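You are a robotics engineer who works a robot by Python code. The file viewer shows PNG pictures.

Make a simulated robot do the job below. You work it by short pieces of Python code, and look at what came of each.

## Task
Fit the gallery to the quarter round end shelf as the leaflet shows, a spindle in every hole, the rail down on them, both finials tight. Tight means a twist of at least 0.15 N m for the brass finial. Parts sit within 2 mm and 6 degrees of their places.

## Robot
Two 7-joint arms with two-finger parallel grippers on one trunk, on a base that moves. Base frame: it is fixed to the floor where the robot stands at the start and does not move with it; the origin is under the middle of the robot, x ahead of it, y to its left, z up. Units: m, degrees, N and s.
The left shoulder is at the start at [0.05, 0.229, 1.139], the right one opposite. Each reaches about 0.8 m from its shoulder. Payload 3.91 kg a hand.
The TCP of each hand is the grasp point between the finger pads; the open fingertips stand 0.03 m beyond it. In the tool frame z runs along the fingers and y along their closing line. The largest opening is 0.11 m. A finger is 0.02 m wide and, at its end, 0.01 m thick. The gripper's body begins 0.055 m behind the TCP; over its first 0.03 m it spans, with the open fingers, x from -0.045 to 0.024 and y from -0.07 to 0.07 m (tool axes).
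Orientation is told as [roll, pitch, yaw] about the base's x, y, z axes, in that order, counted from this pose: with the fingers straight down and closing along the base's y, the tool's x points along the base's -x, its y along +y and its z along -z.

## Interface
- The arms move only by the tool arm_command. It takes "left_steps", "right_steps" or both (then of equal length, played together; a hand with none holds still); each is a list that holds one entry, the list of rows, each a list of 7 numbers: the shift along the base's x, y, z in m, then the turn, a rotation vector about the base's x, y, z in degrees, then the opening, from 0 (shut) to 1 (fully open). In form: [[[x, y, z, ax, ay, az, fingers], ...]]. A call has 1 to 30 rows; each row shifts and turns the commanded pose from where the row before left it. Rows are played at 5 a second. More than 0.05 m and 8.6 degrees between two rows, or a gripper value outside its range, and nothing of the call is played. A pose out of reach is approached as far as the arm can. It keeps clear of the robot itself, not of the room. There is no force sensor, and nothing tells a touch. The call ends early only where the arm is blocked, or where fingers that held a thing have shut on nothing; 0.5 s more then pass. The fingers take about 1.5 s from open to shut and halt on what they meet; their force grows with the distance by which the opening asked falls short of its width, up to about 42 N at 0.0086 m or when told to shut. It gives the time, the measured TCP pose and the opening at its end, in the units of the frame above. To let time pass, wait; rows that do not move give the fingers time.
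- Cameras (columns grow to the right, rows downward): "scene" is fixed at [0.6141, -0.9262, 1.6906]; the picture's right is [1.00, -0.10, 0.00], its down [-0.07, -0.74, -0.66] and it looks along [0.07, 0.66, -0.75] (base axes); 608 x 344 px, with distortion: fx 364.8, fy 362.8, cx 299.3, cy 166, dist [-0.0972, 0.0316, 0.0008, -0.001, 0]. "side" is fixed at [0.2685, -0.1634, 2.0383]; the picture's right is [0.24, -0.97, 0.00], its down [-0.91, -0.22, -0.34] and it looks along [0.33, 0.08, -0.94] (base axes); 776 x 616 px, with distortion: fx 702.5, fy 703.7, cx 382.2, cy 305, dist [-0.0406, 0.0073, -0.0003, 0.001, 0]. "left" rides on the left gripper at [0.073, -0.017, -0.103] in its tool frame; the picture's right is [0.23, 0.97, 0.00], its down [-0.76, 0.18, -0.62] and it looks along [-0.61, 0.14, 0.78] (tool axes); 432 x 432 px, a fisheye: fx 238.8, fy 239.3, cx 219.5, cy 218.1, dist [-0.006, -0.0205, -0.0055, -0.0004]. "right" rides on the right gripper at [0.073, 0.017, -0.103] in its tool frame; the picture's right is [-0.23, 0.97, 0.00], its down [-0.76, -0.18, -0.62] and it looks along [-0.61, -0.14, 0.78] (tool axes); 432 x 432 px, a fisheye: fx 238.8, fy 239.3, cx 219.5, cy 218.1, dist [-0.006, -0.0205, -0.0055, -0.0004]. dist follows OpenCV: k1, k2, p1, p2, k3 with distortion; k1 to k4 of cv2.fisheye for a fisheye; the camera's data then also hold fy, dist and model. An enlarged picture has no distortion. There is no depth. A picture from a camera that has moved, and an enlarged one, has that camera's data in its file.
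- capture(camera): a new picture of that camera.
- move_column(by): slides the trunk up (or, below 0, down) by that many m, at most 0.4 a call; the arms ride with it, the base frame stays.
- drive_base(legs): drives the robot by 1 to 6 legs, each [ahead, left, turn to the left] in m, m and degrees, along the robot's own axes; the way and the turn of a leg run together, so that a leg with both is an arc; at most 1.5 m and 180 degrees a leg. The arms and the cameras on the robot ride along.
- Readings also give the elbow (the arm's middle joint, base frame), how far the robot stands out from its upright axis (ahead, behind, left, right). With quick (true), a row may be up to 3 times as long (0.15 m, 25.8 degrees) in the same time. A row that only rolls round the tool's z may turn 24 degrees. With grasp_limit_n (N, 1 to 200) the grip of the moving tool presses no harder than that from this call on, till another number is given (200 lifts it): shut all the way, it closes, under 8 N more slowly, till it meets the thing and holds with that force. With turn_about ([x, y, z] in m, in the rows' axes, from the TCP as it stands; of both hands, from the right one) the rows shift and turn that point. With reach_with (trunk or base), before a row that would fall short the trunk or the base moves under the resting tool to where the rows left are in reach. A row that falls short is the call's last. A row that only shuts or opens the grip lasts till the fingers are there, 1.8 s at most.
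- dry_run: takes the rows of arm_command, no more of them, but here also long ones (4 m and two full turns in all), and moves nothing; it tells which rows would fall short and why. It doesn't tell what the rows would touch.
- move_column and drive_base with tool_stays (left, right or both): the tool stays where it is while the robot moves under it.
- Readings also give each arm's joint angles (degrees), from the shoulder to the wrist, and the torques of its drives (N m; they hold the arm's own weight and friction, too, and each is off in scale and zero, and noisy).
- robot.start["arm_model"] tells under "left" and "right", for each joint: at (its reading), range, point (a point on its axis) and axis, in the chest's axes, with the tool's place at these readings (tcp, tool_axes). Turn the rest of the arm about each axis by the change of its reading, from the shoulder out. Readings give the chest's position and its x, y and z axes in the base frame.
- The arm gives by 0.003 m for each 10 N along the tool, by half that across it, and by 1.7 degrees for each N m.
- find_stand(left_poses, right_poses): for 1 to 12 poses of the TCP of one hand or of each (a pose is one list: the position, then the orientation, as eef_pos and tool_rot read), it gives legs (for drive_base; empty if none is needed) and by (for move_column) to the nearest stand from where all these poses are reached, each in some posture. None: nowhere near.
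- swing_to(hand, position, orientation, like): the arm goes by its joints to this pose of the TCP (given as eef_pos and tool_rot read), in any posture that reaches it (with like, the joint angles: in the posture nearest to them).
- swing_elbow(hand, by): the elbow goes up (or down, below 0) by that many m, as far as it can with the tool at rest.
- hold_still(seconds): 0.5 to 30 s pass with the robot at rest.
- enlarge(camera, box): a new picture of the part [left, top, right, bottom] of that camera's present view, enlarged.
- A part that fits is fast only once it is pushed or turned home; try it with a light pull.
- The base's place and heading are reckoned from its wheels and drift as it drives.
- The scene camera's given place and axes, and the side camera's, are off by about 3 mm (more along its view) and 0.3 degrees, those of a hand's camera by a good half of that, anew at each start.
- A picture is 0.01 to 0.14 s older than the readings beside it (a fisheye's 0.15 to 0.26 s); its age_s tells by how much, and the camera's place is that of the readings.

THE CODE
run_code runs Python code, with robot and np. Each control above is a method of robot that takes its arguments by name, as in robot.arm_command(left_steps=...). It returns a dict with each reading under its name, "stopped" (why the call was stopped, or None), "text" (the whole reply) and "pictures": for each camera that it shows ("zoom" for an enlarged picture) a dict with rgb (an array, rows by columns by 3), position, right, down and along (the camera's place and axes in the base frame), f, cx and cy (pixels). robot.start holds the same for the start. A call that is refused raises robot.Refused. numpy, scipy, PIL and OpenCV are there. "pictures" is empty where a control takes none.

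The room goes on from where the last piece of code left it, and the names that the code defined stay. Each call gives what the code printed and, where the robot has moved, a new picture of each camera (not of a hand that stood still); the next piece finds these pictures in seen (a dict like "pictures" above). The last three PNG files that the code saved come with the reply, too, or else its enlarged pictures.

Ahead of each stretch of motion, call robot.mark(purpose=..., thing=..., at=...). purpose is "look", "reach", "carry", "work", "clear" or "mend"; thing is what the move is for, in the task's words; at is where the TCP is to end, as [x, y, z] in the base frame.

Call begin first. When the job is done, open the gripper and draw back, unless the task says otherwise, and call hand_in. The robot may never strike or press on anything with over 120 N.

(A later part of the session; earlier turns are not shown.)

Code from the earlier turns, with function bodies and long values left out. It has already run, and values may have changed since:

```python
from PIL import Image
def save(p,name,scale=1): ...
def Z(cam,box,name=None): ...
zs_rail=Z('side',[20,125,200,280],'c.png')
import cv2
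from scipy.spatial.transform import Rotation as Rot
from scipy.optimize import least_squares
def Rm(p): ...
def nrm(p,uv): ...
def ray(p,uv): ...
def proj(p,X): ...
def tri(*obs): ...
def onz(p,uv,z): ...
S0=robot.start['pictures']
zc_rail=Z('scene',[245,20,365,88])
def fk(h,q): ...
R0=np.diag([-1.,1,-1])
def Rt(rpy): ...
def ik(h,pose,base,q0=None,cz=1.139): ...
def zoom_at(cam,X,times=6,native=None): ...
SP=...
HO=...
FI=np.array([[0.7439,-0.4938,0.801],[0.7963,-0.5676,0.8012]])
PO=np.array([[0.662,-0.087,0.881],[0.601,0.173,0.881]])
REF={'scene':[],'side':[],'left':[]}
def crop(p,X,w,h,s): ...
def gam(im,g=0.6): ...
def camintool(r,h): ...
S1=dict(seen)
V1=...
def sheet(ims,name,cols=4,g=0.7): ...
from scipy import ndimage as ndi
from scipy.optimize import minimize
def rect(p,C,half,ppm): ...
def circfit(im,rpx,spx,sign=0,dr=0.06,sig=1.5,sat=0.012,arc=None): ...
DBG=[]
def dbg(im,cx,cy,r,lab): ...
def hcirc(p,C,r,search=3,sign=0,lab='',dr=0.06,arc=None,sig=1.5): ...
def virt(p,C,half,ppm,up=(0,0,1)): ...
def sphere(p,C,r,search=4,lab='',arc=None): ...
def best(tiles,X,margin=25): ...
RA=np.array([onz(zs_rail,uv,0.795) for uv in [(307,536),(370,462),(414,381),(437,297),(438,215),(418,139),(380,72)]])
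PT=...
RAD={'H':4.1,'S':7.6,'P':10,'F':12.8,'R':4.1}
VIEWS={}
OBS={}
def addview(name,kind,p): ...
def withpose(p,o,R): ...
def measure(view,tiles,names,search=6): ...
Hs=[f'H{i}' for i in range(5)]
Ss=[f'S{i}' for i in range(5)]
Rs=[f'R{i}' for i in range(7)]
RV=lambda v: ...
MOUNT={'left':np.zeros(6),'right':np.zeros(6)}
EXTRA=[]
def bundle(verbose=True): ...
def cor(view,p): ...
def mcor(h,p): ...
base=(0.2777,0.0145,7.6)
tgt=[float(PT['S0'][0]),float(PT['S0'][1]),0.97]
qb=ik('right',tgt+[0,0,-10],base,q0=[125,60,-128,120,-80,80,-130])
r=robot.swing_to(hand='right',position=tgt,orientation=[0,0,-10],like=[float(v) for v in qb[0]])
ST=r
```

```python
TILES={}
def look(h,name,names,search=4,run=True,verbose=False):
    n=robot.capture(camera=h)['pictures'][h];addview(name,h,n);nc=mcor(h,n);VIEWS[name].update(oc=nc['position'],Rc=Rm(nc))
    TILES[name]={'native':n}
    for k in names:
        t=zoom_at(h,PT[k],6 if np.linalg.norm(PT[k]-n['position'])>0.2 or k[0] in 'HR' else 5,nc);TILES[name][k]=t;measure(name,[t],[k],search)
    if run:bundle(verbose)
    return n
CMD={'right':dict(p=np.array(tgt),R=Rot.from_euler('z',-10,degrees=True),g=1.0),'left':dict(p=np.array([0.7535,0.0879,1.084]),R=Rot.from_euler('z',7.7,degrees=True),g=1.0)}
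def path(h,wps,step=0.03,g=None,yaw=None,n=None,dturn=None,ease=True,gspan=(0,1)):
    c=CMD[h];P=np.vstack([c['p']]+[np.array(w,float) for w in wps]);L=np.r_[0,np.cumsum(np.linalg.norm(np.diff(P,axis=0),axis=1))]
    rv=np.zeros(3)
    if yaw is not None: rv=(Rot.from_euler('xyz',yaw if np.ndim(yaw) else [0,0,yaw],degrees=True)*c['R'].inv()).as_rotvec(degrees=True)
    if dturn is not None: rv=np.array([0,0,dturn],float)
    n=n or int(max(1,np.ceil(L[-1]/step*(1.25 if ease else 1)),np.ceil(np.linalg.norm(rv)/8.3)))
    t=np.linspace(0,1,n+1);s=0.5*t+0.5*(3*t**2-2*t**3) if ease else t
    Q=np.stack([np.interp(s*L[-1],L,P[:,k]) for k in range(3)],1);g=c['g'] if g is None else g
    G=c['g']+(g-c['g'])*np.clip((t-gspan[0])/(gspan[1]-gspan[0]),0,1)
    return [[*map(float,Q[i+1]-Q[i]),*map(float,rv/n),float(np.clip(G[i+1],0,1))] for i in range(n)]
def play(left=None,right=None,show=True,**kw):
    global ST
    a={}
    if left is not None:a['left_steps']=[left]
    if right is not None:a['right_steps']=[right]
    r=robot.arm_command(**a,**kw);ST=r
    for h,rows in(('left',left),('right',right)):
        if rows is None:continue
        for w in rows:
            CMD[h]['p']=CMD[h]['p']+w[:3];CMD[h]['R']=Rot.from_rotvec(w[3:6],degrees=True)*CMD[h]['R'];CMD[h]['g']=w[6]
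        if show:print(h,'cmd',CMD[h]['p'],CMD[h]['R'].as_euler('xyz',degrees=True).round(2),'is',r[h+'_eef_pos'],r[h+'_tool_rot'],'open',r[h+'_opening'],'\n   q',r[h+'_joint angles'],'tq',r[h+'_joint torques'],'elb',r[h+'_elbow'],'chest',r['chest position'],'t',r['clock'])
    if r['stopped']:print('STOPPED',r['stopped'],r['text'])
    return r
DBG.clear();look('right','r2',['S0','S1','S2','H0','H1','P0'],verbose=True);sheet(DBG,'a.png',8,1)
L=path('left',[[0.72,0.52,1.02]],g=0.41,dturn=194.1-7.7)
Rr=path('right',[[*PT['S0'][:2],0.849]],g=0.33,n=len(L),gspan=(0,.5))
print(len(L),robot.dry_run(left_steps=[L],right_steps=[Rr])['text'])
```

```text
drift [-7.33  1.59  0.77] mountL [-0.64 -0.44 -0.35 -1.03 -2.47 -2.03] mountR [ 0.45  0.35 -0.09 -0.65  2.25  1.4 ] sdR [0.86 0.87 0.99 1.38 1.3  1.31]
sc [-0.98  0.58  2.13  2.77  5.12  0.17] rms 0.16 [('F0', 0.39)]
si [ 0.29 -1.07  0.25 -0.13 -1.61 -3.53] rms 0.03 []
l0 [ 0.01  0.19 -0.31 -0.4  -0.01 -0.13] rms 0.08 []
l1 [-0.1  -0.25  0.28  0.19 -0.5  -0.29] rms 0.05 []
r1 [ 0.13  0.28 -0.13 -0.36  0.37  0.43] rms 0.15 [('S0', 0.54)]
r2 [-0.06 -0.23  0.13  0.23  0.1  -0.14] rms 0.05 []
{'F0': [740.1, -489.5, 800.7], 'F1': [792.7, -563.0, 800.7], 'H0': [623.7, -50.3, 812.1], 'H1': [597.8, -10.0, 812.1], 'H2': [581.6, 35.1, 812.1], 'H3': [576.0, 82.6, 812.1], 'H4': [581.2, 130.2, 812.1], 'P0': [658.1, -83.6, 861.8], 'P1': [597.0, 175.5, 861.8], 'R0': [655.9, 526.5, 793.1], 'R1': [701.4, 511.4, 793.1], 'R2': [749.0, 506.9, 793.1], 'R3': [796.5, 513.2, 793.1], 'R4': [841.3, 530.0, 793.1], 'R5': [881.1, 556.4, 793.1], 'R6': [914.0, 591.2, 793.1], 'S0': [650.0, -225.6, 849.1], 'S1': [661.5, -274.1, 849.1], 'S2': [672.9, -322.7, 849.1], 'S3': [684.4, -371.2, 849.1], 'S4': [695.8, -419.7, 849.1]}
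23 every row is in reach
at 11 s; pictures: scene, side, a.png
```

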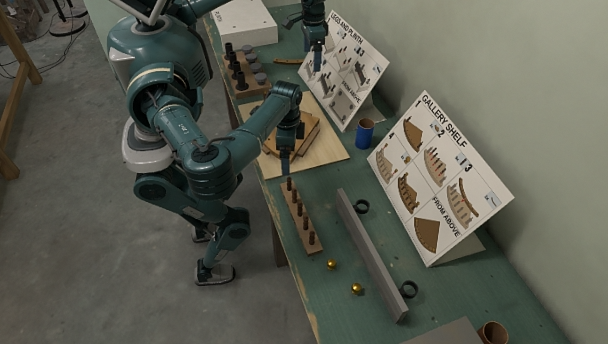

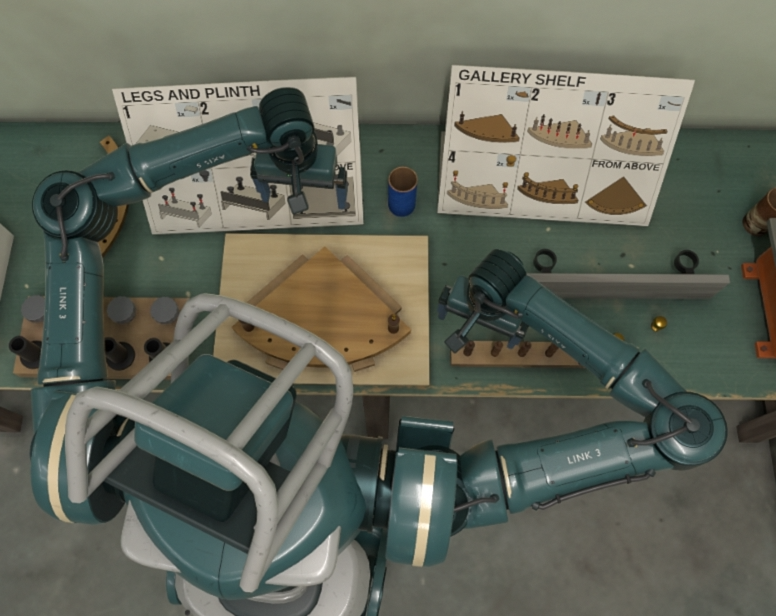

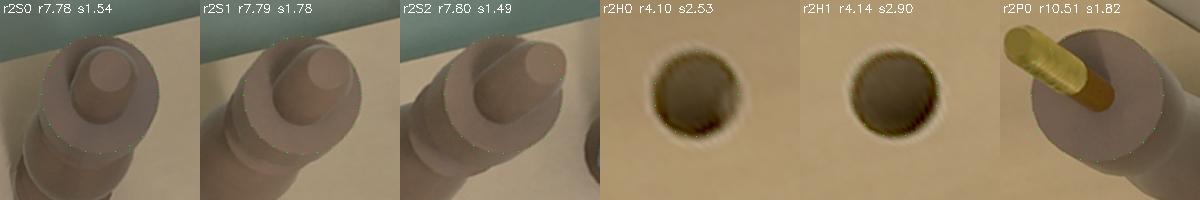

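```python
del OBS[('r1','S0')]
robot.mark(purpose='reach',thing='spindle',at=[*map(float,PT['S0'][:2]),0.849])
play(left=L,right=Rr)
DBG.clear()
n=robot.capture(camera='right')['pictures']['right'];nc=mcor('right',n)
t=zoom_at('right',PT['S0']-[0,0,.01],2.5,nc);sheet([t],'a.png')
s=zoom_at('scene',PT['S0']-[0,0,.02],6,cor('sc',S0['scene']));save({'rgb':gam(s['rgb'])},'b.png',2)
```

```text
left cmd [0.72 0.52 1.02] [   0.     0.  -165.9] is [0.7206, 0.5197, 1.0186] [-0.2, 0.2, -166.0] open 0.045 
   q [108.4, 61.4, -104.7, 75.6, -82.1, 93.5, 19.7] tq [12.48, -3.9, 6.03, 0.02, 0.34, -0.32, -0.06] elb [0.4184, 0.5311, 1.1865] chest [0.2777, 0.0145, 1.1388] t 16.5
right cmd [ 0.65   -0.2256  0.849 ] [  0.   0. -10.] is [0.649, -0.2258, 0.8495] [0.1, 0.3, -10.1] open 0.0368 
   q [101.7, 69.4, -125.0, 126.6, -101.1, 68.3, -104.2] tq [8.75, -1.66, 4.16, 1.05, 0.05, 0.02, -0.02] elb [0.5183, -0.4715, 1.153] chest [0.2777, 0.0145, 1.1388] t 16.5
at 16 s; pictures: scene, right, left, side, a.png, b.png
```

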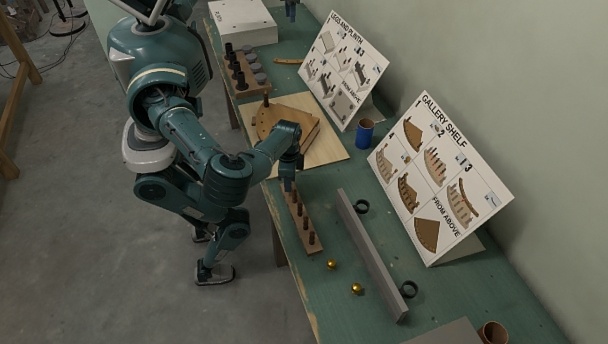

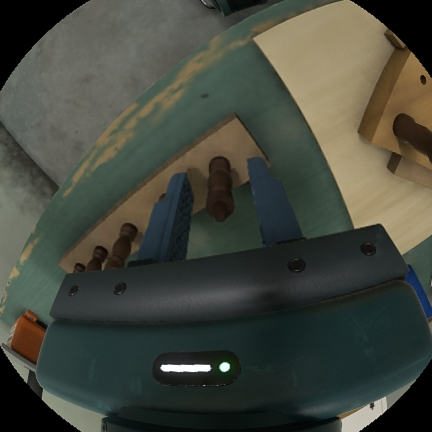

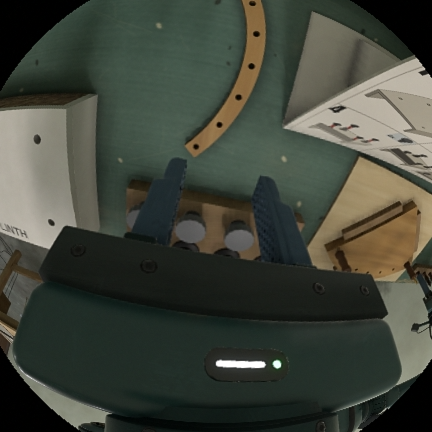

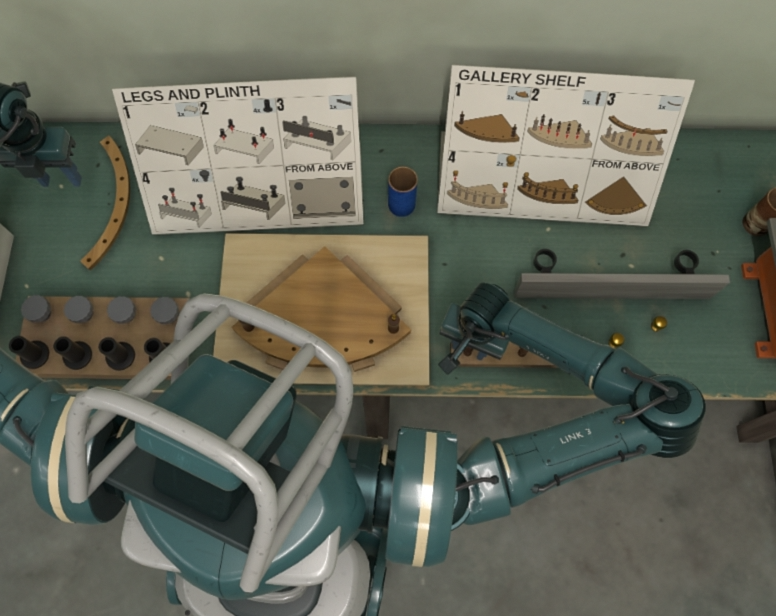

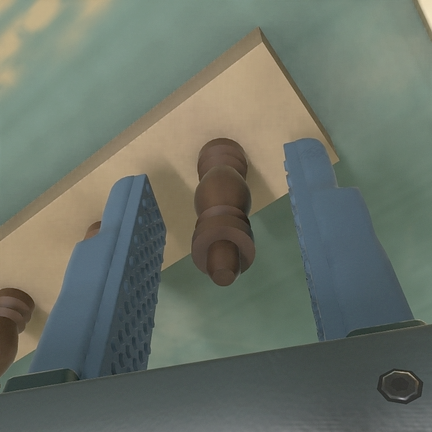

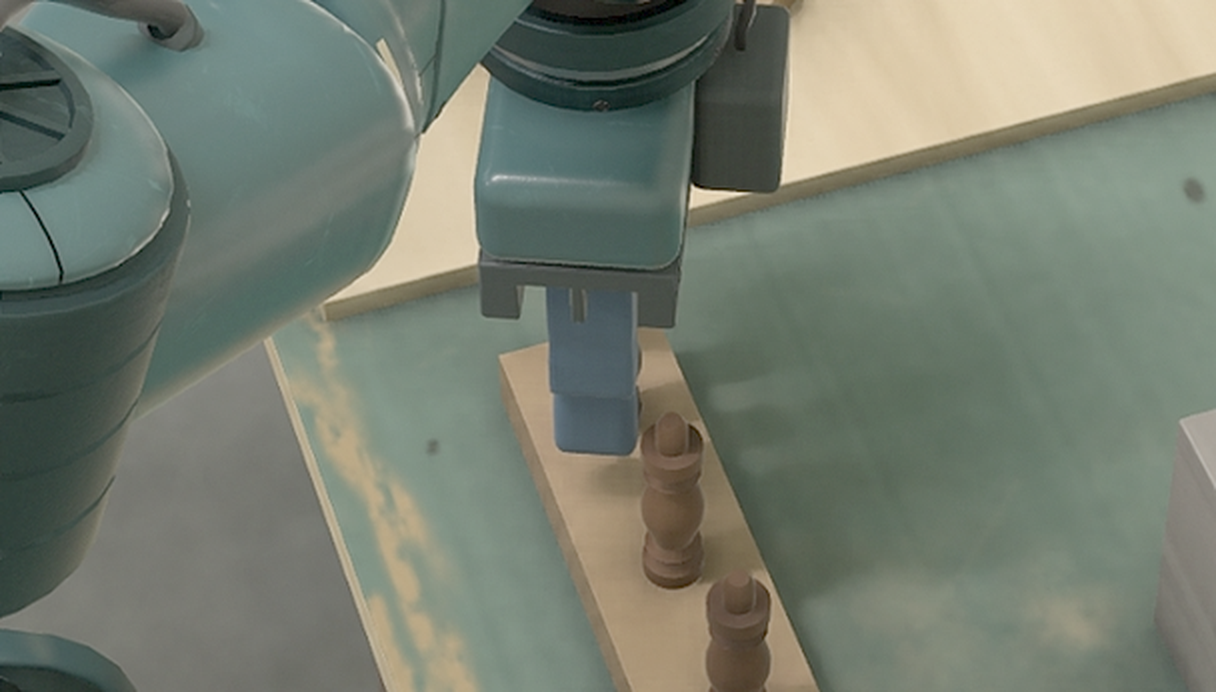

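```python
DBG.clear();look('right','r3',['S0','S2','S3','H0'],run=False);look('left','l2',Rs[:5]+['H1','H2','H3'],verbose=True);sheet(DBG,'c.png',6,1)
def camnom(h):
    s=1 if h=='left' else -1
    M=np.array([[0.2285*s,0.9735,0],[-0.7612,0.1787*s,-0.6233],[-0.6068,0.1424*s,0.782]]).T;U,S,Vt=np.linalg.svd(M)
    return np.array([0.073,-0.0171*s,-0.103]),U@Vt
def toolpose(h,view):
    V=VIEWS[view];m=MOUNT[h];R=V['Rc']@RV(m[3:]/1000).T;o=V['oc']-R@m[:3]/1000;c,M=camnom(h);T=R@M.T;return o-T@c,T
def rpy(T): return Rot.from_matrix(T@R0).as_euler('xyz',degrees=True).round(2)
def draw(p,lines,s=2,g=0.6,col=(0,255,0)):
    im=cv2.resize(gam(p['rgb'],g),None,fx=s,fy=s,interpolation=cv2.INTER_CUBIC)
    for l in lines:
        uv=(np.atleast_2d(proj(p,l))+.5)*s-.5;cv2.polylines(im,[(uv*16).astype(np.int32)],False,col,1,cv2.LINE_AA,4)
    return im
def fingers(P,T,op):
    o=[]
    for s in(1,-1):
        y=s*op/2;y2=y+s*0.01
        o+=[np.array([[.01,y,-.03],[.01,y,.03],[-.01,y,.03],[-.01,y,-.03]])@T.T+P,np.array([[.01,y,.03],[.01,y2,.03],[-.01,y2,.03],[-.01,y,.03]])@T.T+P]
    return o
def ring(C,r,T=np.eye(3)):
    t=np.linspace(0,2*np.pi,40);return np.c_[r*np.cos(t),r*np.sin(t),0*t]/1000@T.T+C
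P,T=toolpose('right','r3');print(P,rpy(T))
ln=fingers(P,T,0.0368)+[ring(PT['S0'],7.75),ring(PT['S0']-[0,0,.05],7.75),ring(PT['S0']+[0,0,.008],2.6)]
Image.fromarray(draw(cor('r3',t),ln,2.5)).save('a.png');Image.fromarray(draw(cor('sc',s),ln,2.5)).save('b.png')
```

```text
drift [-7.24  1.    2.21] mountL [-0.28 -0.4  -0.54 -0.97 -2.61 -2.12] mountR [-0.09  0.11 -0.22 -1.72  4.24  0.55] sdR [0.73 0.76 0.89 1.23 1.15 1.1 ]
sc [-1.15  0.57  2.35  2.99  5.17  0.01] rms 0.14 [('P0', 0.31), ('F0', 0.38)]
si [ 0.46 -0.77  0.12  0.11 -2.02 -3.6 ] rms 0.05 []
l0 [ 0.01  0.2  -0.29 -0.42  0.09 -0.09] rms 0.08 []
l1 [-0.1  -0.21  0.32 -0.03  0.56 -1.39] rms 0.05 []
r1 [ 0.49  0.29 -0.05 -0.67  0.11  0.62] rms 0.06 []
r2 [ 0.39 -0.08  0.32  0.1   0.45  0.03] rms 0.05 []
r3 [-0.89 -0.2  -0.29  0.21  0.32 -0.54] rms 1.93 [('S2', 0.43), ('S3', 3.84)]
l2 [ 0.05 -0.05 -0.08  0.25 -1.19  1.04] rms 0.04 []
{'F0': [740.8, -489.1, 800.7], 'F1': [793.6, -562.5, 800.7], 'H0': [623.8, -50.0, 812.2], 'H1': [597.8, -9.8, 812.2], 'H2': [581.6, 35.3, 812.2], 'H3': [575.8, 82.8, 812.2], 'H4': [581.0, 130.4, 812.2], 'P0': [658.2, -83.3, 861.9], 'P1': [596.7, 175.7, 861.9], 'R0': [655.1, 526.9, 793.2], 'R1': [700.6, 511.9, 793.2], 'R2': [748.3, 507.5, 793.2], 'R3': [795.7, 513.9, 793.2], 'R4': [840.5, 530.8, 793.2], 'R5': [880.3, 557.3, 793.2], 'R6': [913.1, 592.1, 793.2], 'S0': [650.4, -225.3, 849.2], 'S1': [661.9, -273.8, 849.2], 'S2': [673.4, -322.3, 849.2], 'S3': [684.8, -370.9, 849.2], 'S4': [696.4, -419.3, 849.2]}
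[ 0.6509 -0.2263  0.848 ] [ 0.21  0.26 -9.98]
at 16 s; pictures: c.png, a.png, b.png
```

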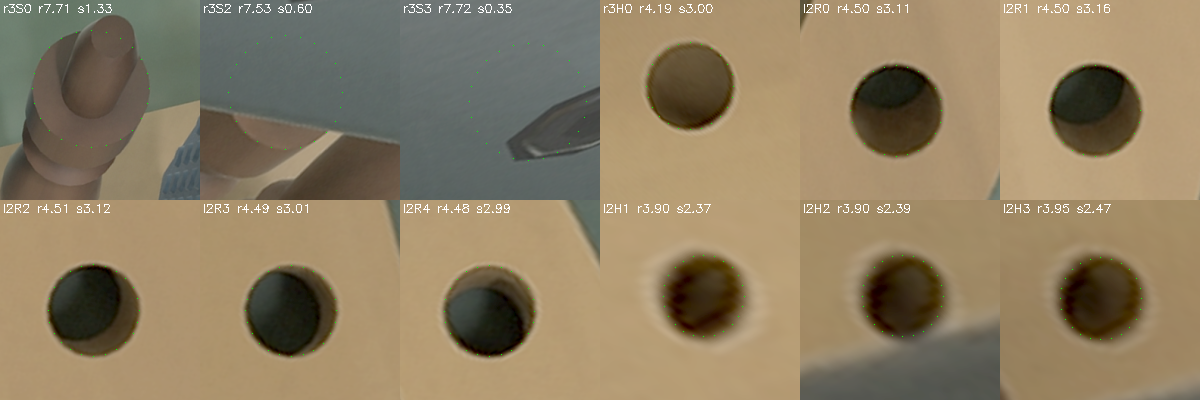

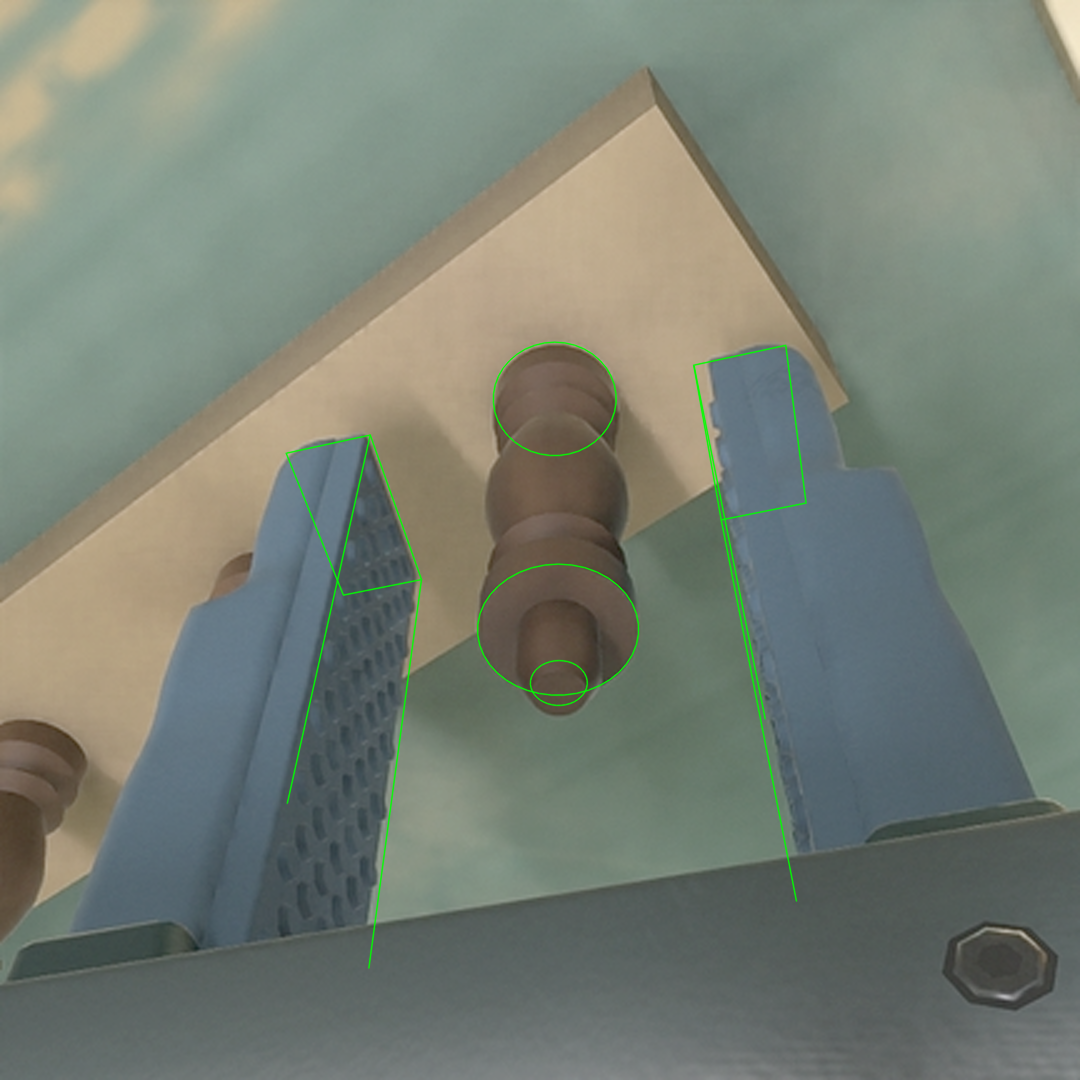

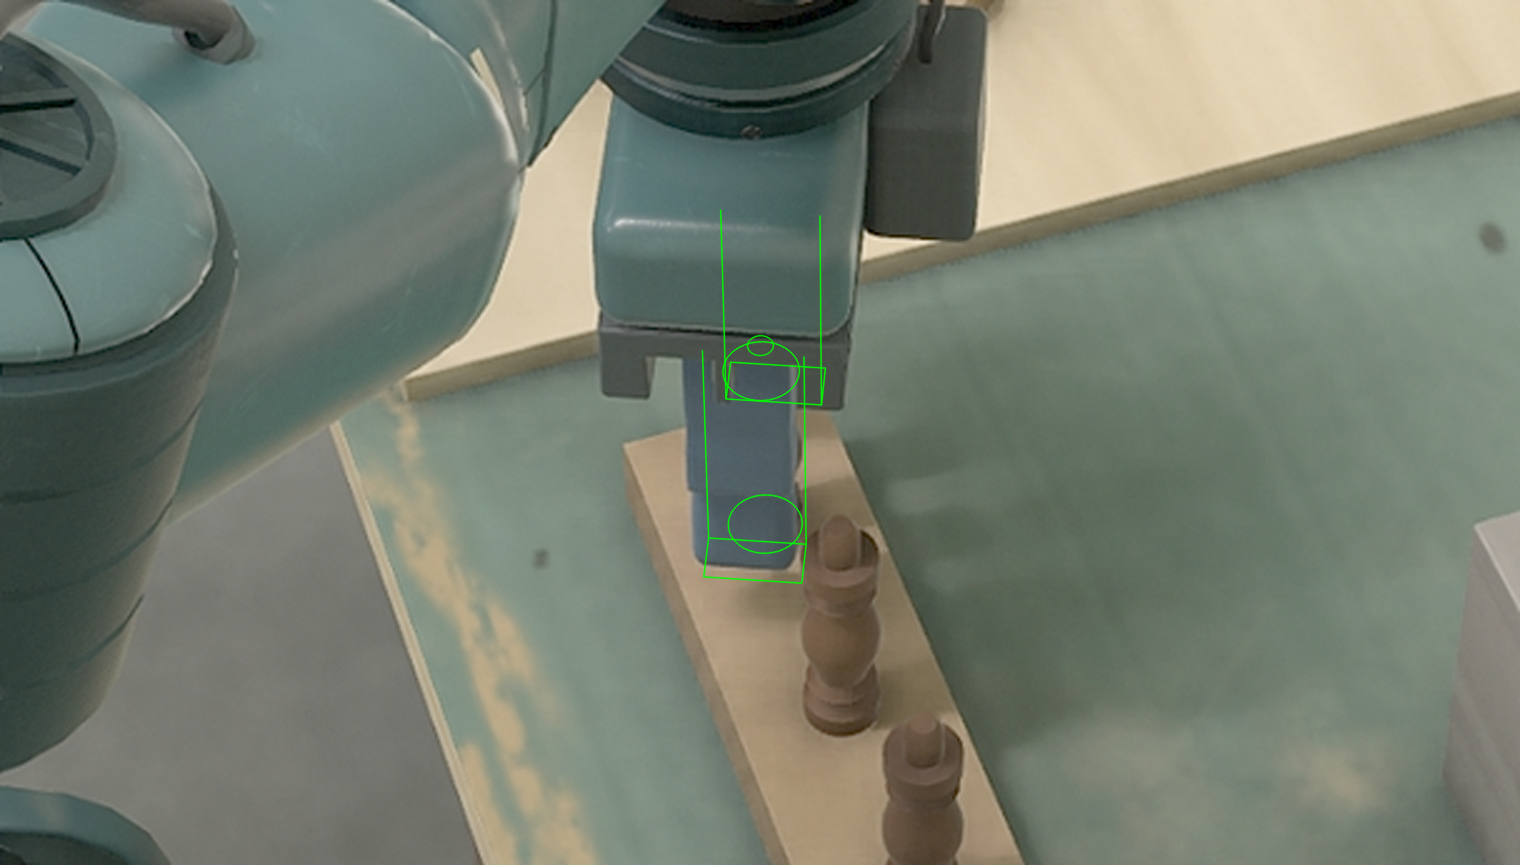

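```python
for k in [('r3','S2'),('r3','S3')]:del OBS[k]
RAD['R']=4.5
def measure(view,tiles,names,search=6):
    V=VIEWS[view];tiles=[withpose(p,V.get('oc',V['o']),V.get('Rc',V['R'])) for p in tiles]
    for n in names:
        p=best(tiles,PT[n])
        if p is None: print(view,n,'not seen');continue
        if n[0]=='F':X,r,s=sphere(p,PT[n],RAD['F'],search,view+n)
        else:X,r,s=hcirc(p,PT[n],RAD[n[0]],search,1 if n[0] in 'HRK' else 0,view+n)
        if s<(2.0 if n[0] in 'HRK' else 1.05): print(view,n,'rejected',round(s,2));continue
        c=(X-p['position'])@Rm(p);OBS[(view,n)]=c/np.linalg.norm(c)
bundle()
P,T=toolpose('right','r3');print(P,rpy(T));V=VIEWS['r3'];c,M=camnom('right');print('raw',V['o']-V['R']@M.T@c,rpy(V['R']@M.T))
ln=fingers(P,T,0.0368)+[ring(PT['S0'],7.75),ring(PT['S0']-[0,0,.05],7.75),ring(PT['S0']+[0,0,.009],2.6)]
Image.fromarray(draw(cor('r3',t),ln,2.5)).save('a.png');Image.fromarray(draw(crop(cor('sc',s),PT['S0']-[0,0,.02],250,250,1),ln,4)).save('b.png')
```

```text
drift [-7.3   0.92  2.29] mountL [-0.34 -0.42 -0.53 -0.97 -2.54 -2.2 ] mountR [-0.14  0.09 -0.21 -1.67  3.83  0.72] sdR [0.73 0.76 0.89 1.26 1.17 1.11]
sc [-1.04  0.64  1.96  2.95  5.15 -0.04] rms 0.15 [('P0', 0.32), ('F0', 0.38)]
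si [ 0.43 -0.62 -0.1   0.25 -1.95 -3.66] rms 0.04 []
l0 [ 0.02  0.2  -0.29 -0.43  0.1  -0.07] rms 0.08 []
l1 [-0.11 -0.22  0.32 -0.04  0.59 -1.39] rms 0.05 []
r1 [ 0.42  0.36 -0.03 -0.69  0.57  0.31] rms 0.05 []
r2 [ 0.41 -0.05  0.32  0.    0.55 -0.24] rms 0.05 []
r3 [-0.85 -0.3  -0.31  0.34 -0.33  0.08] rms 0.03 []
l2 [ 0.05 -0.04 -0.08  0.27 -1.21  1.01] rms 0.04 []
{'F0': [740.9, -489.3, 800.5], 'F1': [793.7, -562.7, 800.5], 'H0': [623.8, -50.1, 812.1], 'H1': [597.8, -9.9, 812.1], 'H2': [581.6, 35.2, 812.1], 'H3': [575.8, 82.7, 812.1], 'H4': [581.0, 130.3, 812.1], 'P0': [658.2, -83.4, 861.8], 'P1': [596.6, 175.7, 861.8], 'R0': [655.1, 527.0, 793.1], 'R1': [700.6, 512.0, 793.1], 'R2': [748.2, 507.5, 793.1], 'R3': [795.7, 514.0, 793.1], 'R4': [840.5, 530.9, 793.1], 'R5': [880.3, 557.4, 793.1], 'R6': [913.1, 592.2, 793.1], 'S0': [650.4, -225.4, 849.0], 'S1': [661.9, -274.0, 849.0], 'S2': [673.4, -322.5, 849.0], 'S3': [685.0, -371.0, 849.0], 'S4': [696.5, -419.5, 849.0]}
[ 0.6508 -0.2263  0.848 ] [  0.21   0.27 -10.03]
raw [ 0.6515 -0.2257  0.8479] [  0.22   0.25 -10.01]
at 16 s; pictures: a.png, b.png
```

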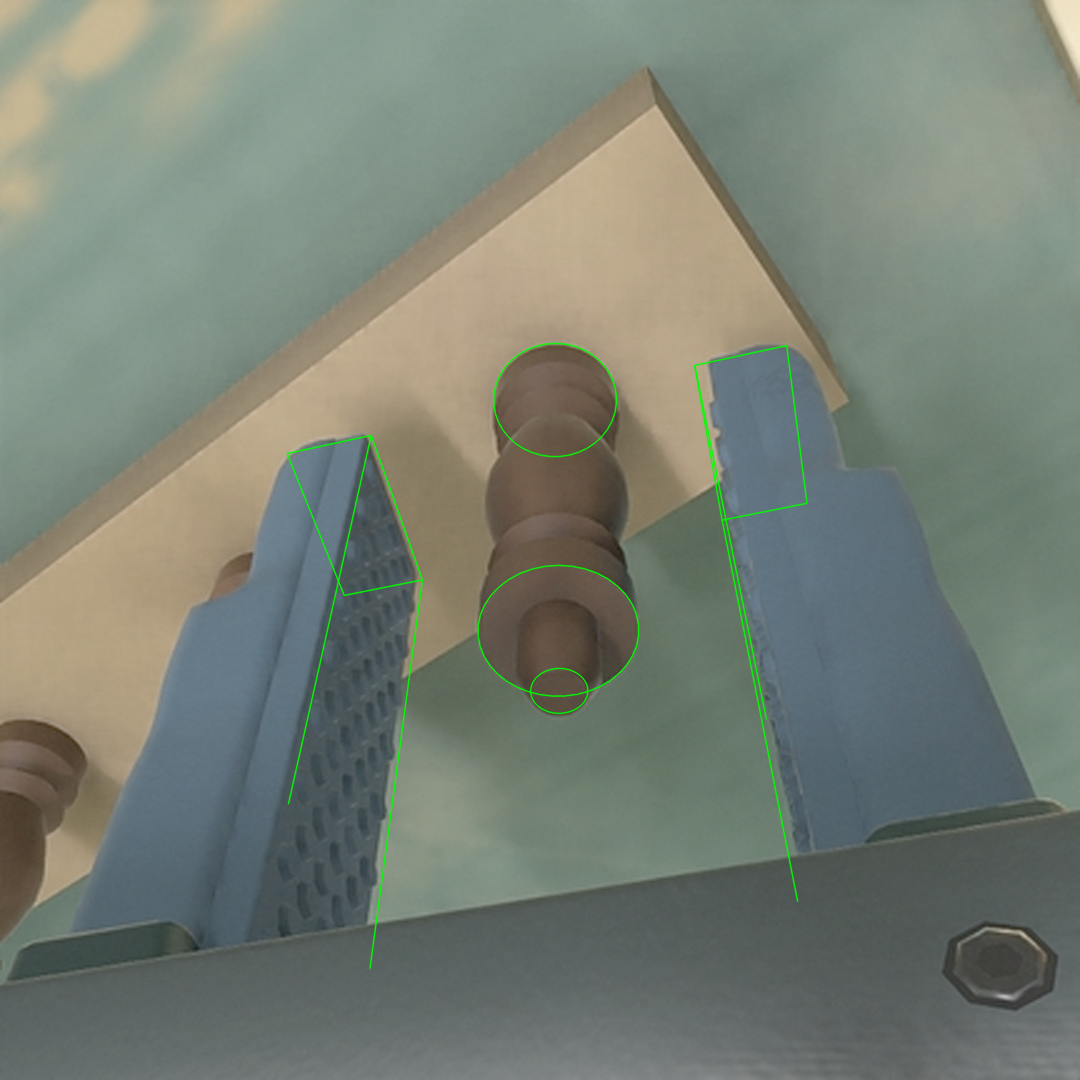

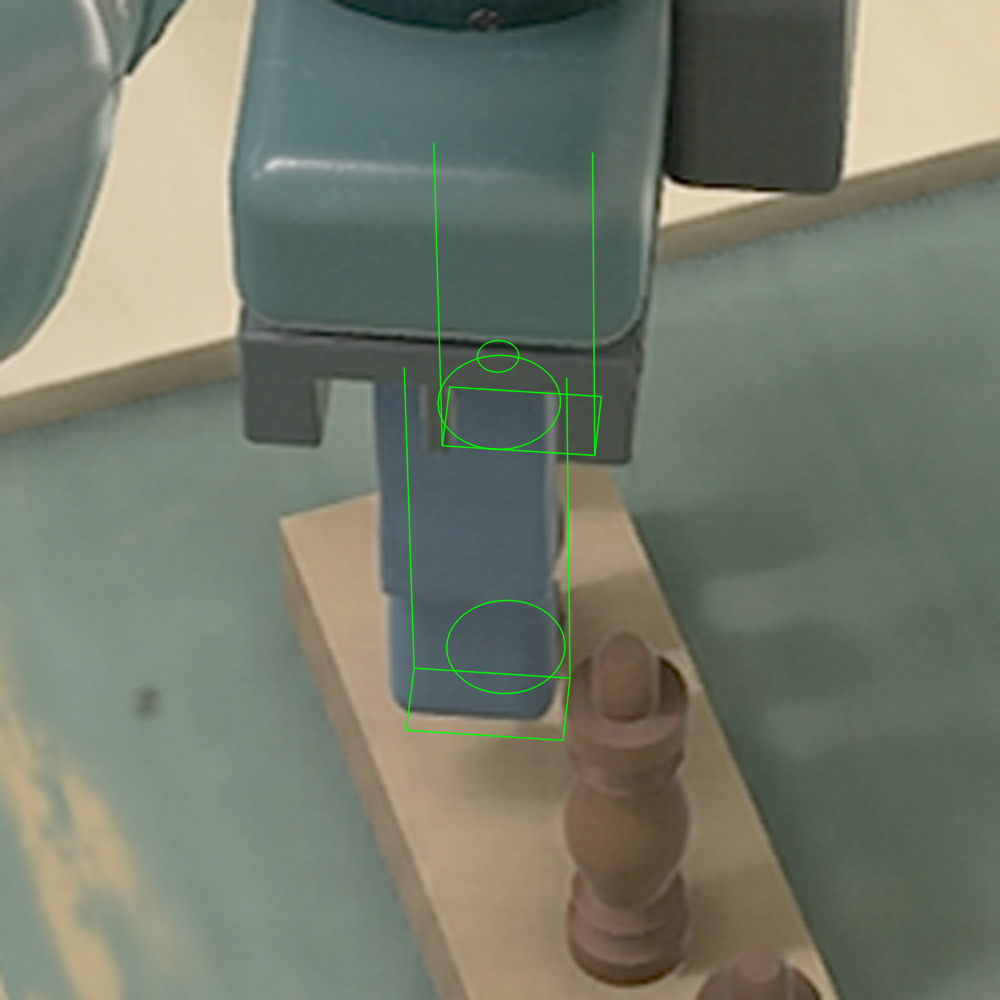

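```python
from scipy.interpolate import splprep,splev
def arc(a,b,ztop,up=0.025,down=0.025,bow=(0,0)):
    a=np.array(a,float);b=np.array(b,float);a1=a+[0,0,up];b1=b+[0,0,down];t=np.linspace(0,1,60)[:,None]
    bw=np.r_[bow,0];c=[a1,np.r_[a[:2],ztop],np.r_[a[:2]*.8+b[:2]*.2,ztop]+bw,np.r_[a[:2]*.2+b[:2]*.8,ztop]+bw,np.r_[b[:2],ztop],b1]
    from math import comb
    B=sum(comb(5,k)*t**k*(1-t)**(5-k)*c[k] for k in range(6));return list(B)+[b]
def path(h,wps,step=0.04,g=None,yaw=None,n=None,dturn=None,ease=0.85,gspan=(0,1),tspan=(0,1)):
    c=CMD[h];P=np.vstack([c['p']]+[np.array(w,float) for w in wps]);L=np.r_[0,np.cumsum(np.linalg.norm(np.diff(P,axis=0),axis=1)+1e-12)]
    rv=np.zeros(3)
    if yaw is not None: rv=(Rot.from_euler('xyz',yaw if np.ndim(yaw) else [0,0,yaw],degrees=True)*c['R'].inv()).as_rotvec(degrees=True)
    if dturn is not None: rv=np.array([0,0,dturn],float)
    n=n or int(max(1,np.ceil(L[-1]/step*(1+.5*ease)),np.ceil(np.linalg.norm(rv)/8.3/(tspan[1]-tspan[0]))))
    t=np.linspace(0,1,n+1);s=(1-ease)*t+ease*(3*t**2-2*t**3)
    Q=np.stack([np.interp(s*L[-1],L,P[:,k]) for k in range(3)],1);g=c['g'] if g is None else g
    G=c['g']+(g-c['g'])*np.clip((t-gspan[0])/(gspan[1]-gspan[0]),0,1);A=np.clip((t-tspan[0])/(tspan[1]-tspan[0]),0,1)
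    return [[*map(float,Q[i+1]-Q[i]),*map(float,rv*(A[i+1]-A[i])),float(np.clip(G[i+1],0,1))] for i in range(n)]
fl=lambda v:[float(x) for x in v]
P,T=toolpose('right','r3');ZT=(T.T@(PT['S0']-P));print('spindle top in tool',ZT)
play(right=[[0,0,0,0,0,0,0.0]])
dest=np.r_[PT['H4'][:2]+[-0.0004,0],0.878]
rows=path('right',arc(CMD['right']['p'],dest,0.965,bow=(-0.02,0)));print(len(rows));d=robot.dry_run(right_steps=[rows])['text'];print(d)
if d.startswith('every row'):
    robot.mark(purpose='carry',thing='spindle',at=fl([*dest[:2],0.862]));play(right=rows)
```

```text
spindle top in tool [ 0.0005  0.0008 -0.0011]
right cmd [ 0.65   -0.2256  0.849 ] [  0.   0. -10.] is [0.6487, -0.2257, 0.8495] [0.2, -0.2, -10.1] open 0.0141 
   q [101.7, 69.6, -125.0, 127.0, -101.9, 68.2, -103.8] tq [8.29, -1.66, 4.05, 0.77, 0.03, 0.0, -0.01] elb [0.5178, -0.4733, 1.1539] chest [0.2777, 0.0145, 1.1388] t 17.2
18
every row is in reach
right cmd [0.5806 0.1303 0.878 ] [  0.   0. -10.] is [0.5799, 0.1305, 0.8775] [0.0, 0.1, -10.1] open 0.0141 
   q [98.9, -1.7, -110.7, 103.5, -85.7, 67.7, -59.6] tq [11.62, 0.56, 4.74, -1.2, -0.05, -0.13, 0.04] elb [0.6574, -0.1381, 1.1788] chest [0.2777, 0.0145, 1.1396] t 21.2
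at 21 s; pictures: scene, right, side
```

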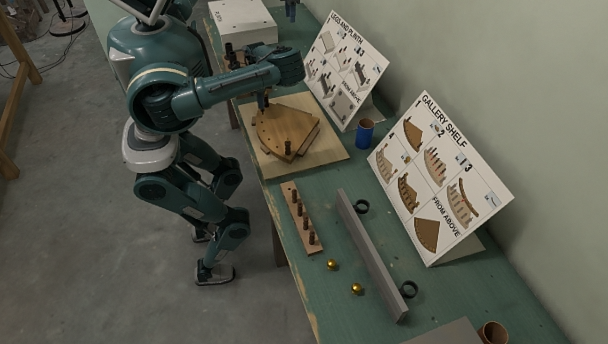

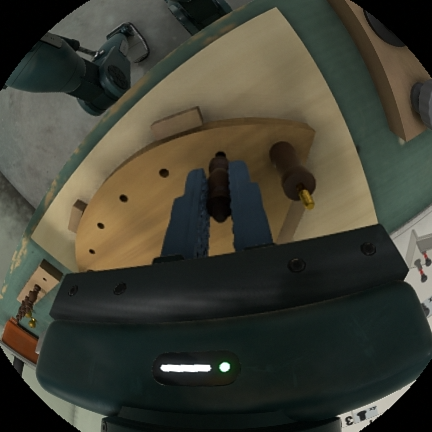

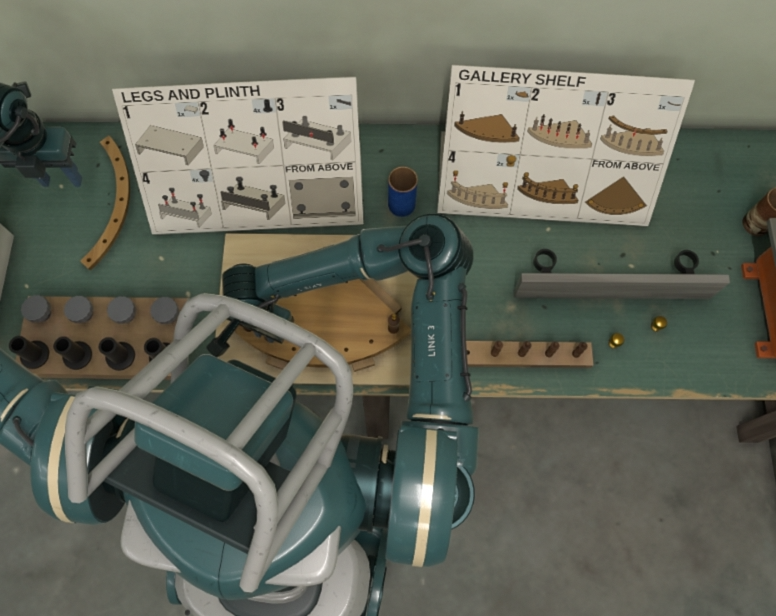

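```python
DBG.clear();n=look('right','r4',['H0','H1','H2','H3','P1'],verbose=True)
def inhand(view,ztool):
    nc=cor(view,TILES[view]['native']);P,T=toolpose('right',view)
    top=P+T@[0,0,ztool];bot=P+T@[0,0,ztool+0.05]
    t1=cor(view,zoom_at('right',top,6,nc));t2=cor(view,zoom_at('right',bot,6,nc))
    top,r,s=hcirc(t1,top,7.75,4,0,'top',dr=0.02)
    d=nc['position']-bot;a=np.degrees(np.arctan2(-d[0],-d[1]))
    bot,r,s=hcirc(t2,top+T@[0,0,0.05],7.75,2,1,'bot',dr=0.001,arc=(a-85,a+85))
    return top,bot,t1,t2,P,T
def hover(view,hole,ztool):
    top,bot,t1,t2,P,T=inhand(view,ztool);ax=(bot-top)/0.05;tip=bot+ax*0.009
    print('tool',P,rpy(T),'top-H',(top-PT[hole])*1000,'bot-H',(bot-PT[hole])*1000,'tip-H',(tip-PT[hole])*1000)
    s=cor('sc',zoom_at('scene',PT[hole],6,cor('sc',S0['scene'])))
    ln=[ring(bot,7.75),ring(tip,2.6),ring(PT[hole],4.2)]
    q=crop(s,PT[hole]+[0,0,.008],72,72,1)
    sheet([draw(t2,ln,1.5),draw(q,ln,9),draw(q,[],9)],'b.png',3,1);sheet(DBG,'a.png',8,1)
    return top,bot,tip
top,bot,tip=hover('r4','H4',ZT[2])
```

```text
drift [-7.5   0.6   2.63] mountL [-0.61 -0.61 -0.27 -0.93 -2.17 -2.76] mountR [-0.51  0.42 -0.04 -2.36  3.34 -0.31] sdR [0.59 0.71 0.84 1.14 1.03 0.96]
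sc [-0.55  0.93  0.75  2.67  5.13 -0.67] rms 0.15 [('F0', 0.38)]
si [-0.04 -0.67 -1.21  0.3  -1.35 -4.23] rms 0.04 []
l0 [ 0.02  0.2  -0.31 -0.43  0.07  0.  ] rms 0.08 []
l1 [-0.08 -0.22  0.34 -0.03  0.69 -1.48] rms 0.04 []
r1 [ 0.37  0.23 -0.11 -0.24  0.99  0.36] rms 0.05 []
r2 [ 0.46 -0.25  0.47  0.26  0.76 -0.23] rms 0.05 []
r3 [-0.88 -0.57 -0.08  0.39 -0.51 -0.02] rms 0.02 []
l2 [-0.03 -0.07 -0.06  0.26 -1.21  0.91] rms 0.04 []
r4 [-0.02  0.66 -0.29 -0.89 -0.56 -0.18] rms 0.02 []
{'F0': [741.5, -490.3, 800.2], 'F1': [794.5, -563.7, 800.2], 'H0': [623.9, -50.5, 811.3], 'H1': [597.9, -10.2, 811.3], 'H2': [581.6, 34.8, 811.3], 'H3': [575.8, 82.4, 811.3], 'H4': [580.9, 130.1, 811.3], 'P0': [658.4, -83.8, 861.2], 'P1': [596.6, 175.5, 861.2], 'R0': [654.8, 527.2, 792.3], 'R1': [700.3, 512.2, 792.3], 'R2': [748.1, 507.8, 792.3], 'R3': [795.6, 514.3, 792.3], 'R4': [840.4, 531.3, 792.3], 'R5': [880.3, 557.8, 792.3], 'R6': [913.1, 592.7, 792.3], 'S0': [650.7, -226.1, 848.6], 'S1': [662.3, -274.7, 848.6], 'S2': [673.8, -323.3, 848.6], 'S3': [685.4, -371.8, 848.6], 'S4': [697.0, -420.4, 848.6]}
tool [0.5805 0.1293 0.8775] [ -0.07   0.24 -10.04] top-H [ 0.0235 -0.5789 67.1992] bot-H [-0.1678 -0.6574 17.1997] tip-H [-0.2023 -0.6716  8.1997]
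at 21 s; pictures: b.png, a.png
```

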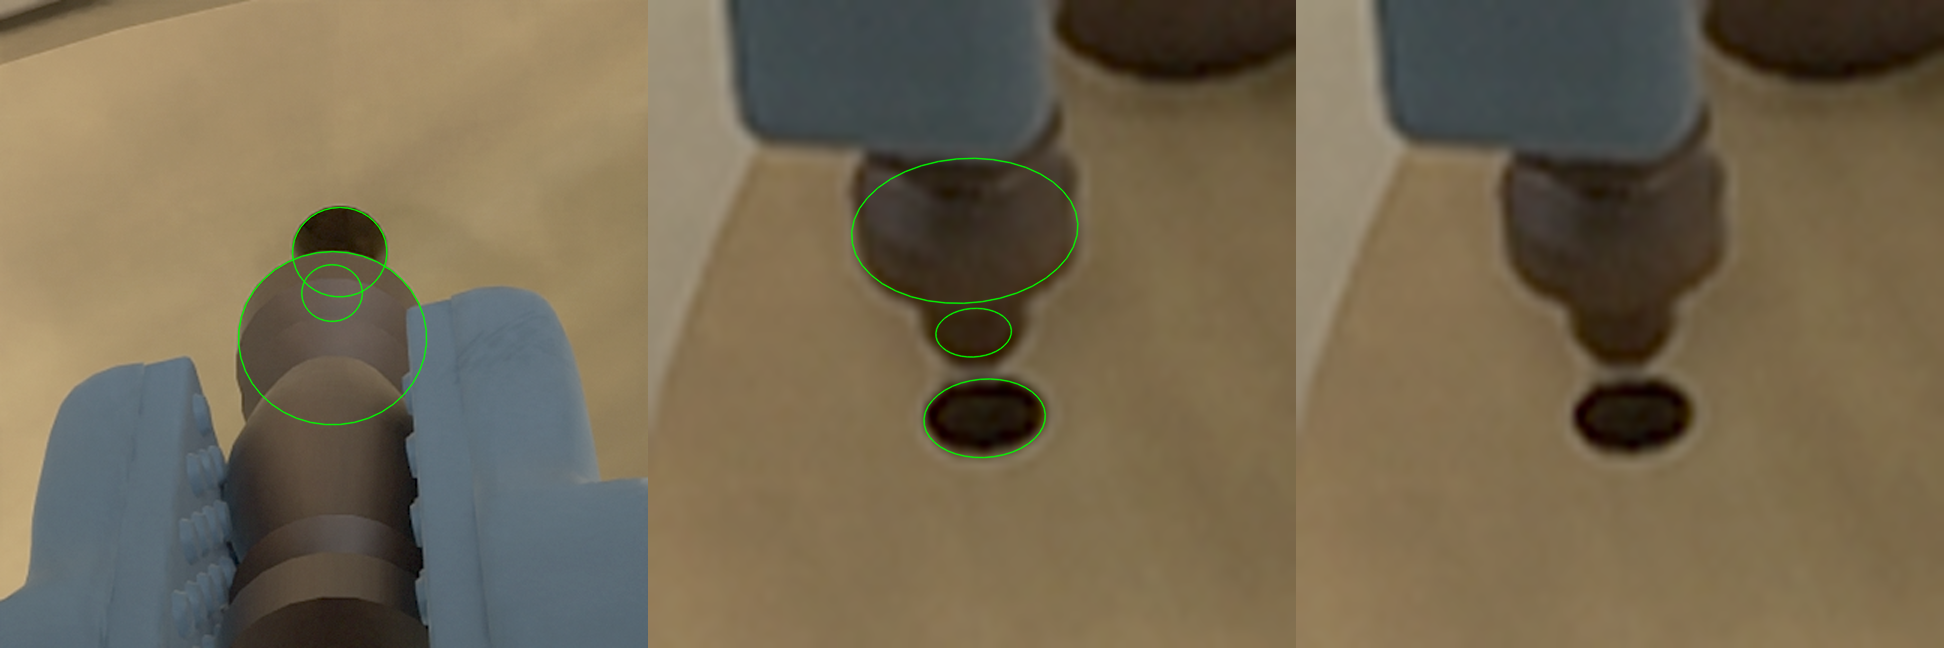

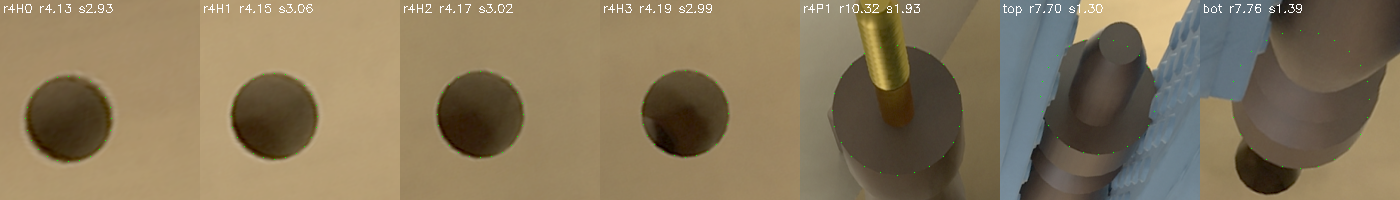

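```python
def insert(hole,bot,tip,press=0.003):
    e=PT[hole]-tip;h=bot[2]-PT[hole][2];rest=h-0.005+press
    rows=[[e[0],e[1],-0.002,0,0,0,0],[0,0,-0.003,0,0,0,0]]+[[0,0,-rest*w,0,0,0,0] for w in (.25,.25,.22,.17,.11)]
    rows=[fl(w) for w in rows]
    robot.mark(purpose='work',thing='spindle',at=fl(CMD['right']['p']+np.array(rows)[:,:3].sum(0)));play(right=rows)
insert('H4',bot,tip)
def locate(h,view,names,search=3):
    look(h,view,names,search,run=False);V=VIEWS[view];o0,R0_=V['oc'].copy(),V['Rc'].copy();ks=[k for k in OBS if k[0]==view]
    def f(e):
        o=o0+e[:3]/1000;R=R0_@RV(e[3:]/1000)
        return np.r_[np.concatenate([np.cross(PT[k[1]]-o,R@OBS[k])*1000/0.08 for k in ks]),e/[.6,.6,.6,1,1,1]]
    s=least_squares(f,np.zeros(6),loss='soft_l1',f_scale=3);V['oc']=o0+s.x[:3]/1000;V['Rc']=R0_@RV(s.x[3:]/1000)
    print(view,'e',s.x.round(2),'res',np.linalg.norm(s.fun[:-6].reshape(-1,3),axis=1).round(1)*.08)
DBG.clear();locate('right','r5',['H1','H2','H3','P1'])
top,bot,tip=hover('r5','H4',ZT[2])
```

```text
right cmd [0.5808 0.131  0.8578] [  0.   0. -10.] is [0.5809, 0.1316, 0.8613] [-0.1, -0.1, -10.0] open 0.0141 
   q [97.1, -2.5, -112.3, 102.4, -87.5, 66.5, -59.3] tq [9.09, -0.46, 2.59, -1.32, -0.11, -0.39, 0.02] elb [0.658, -0.1322, 1.1727] chest [0.2773, 0.0142, 1.1398] t 22.8
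r5 e [-0.11 -0.17 -0.7   0.33  0.12  0.18] res [0.024 0.016 0.008 0.008]
tool [0.5804 0.1304 0.8604] [  0.02  -0.09 -10.03] top-H [ 0.0155  0.4637 50.1557] bot-H [0.0961 0.4687 0.1557] tip-H [ 0.1106  0.4696 -8.8442]
at 23 s; pictures: scene, right, side, b.png, a.png
```

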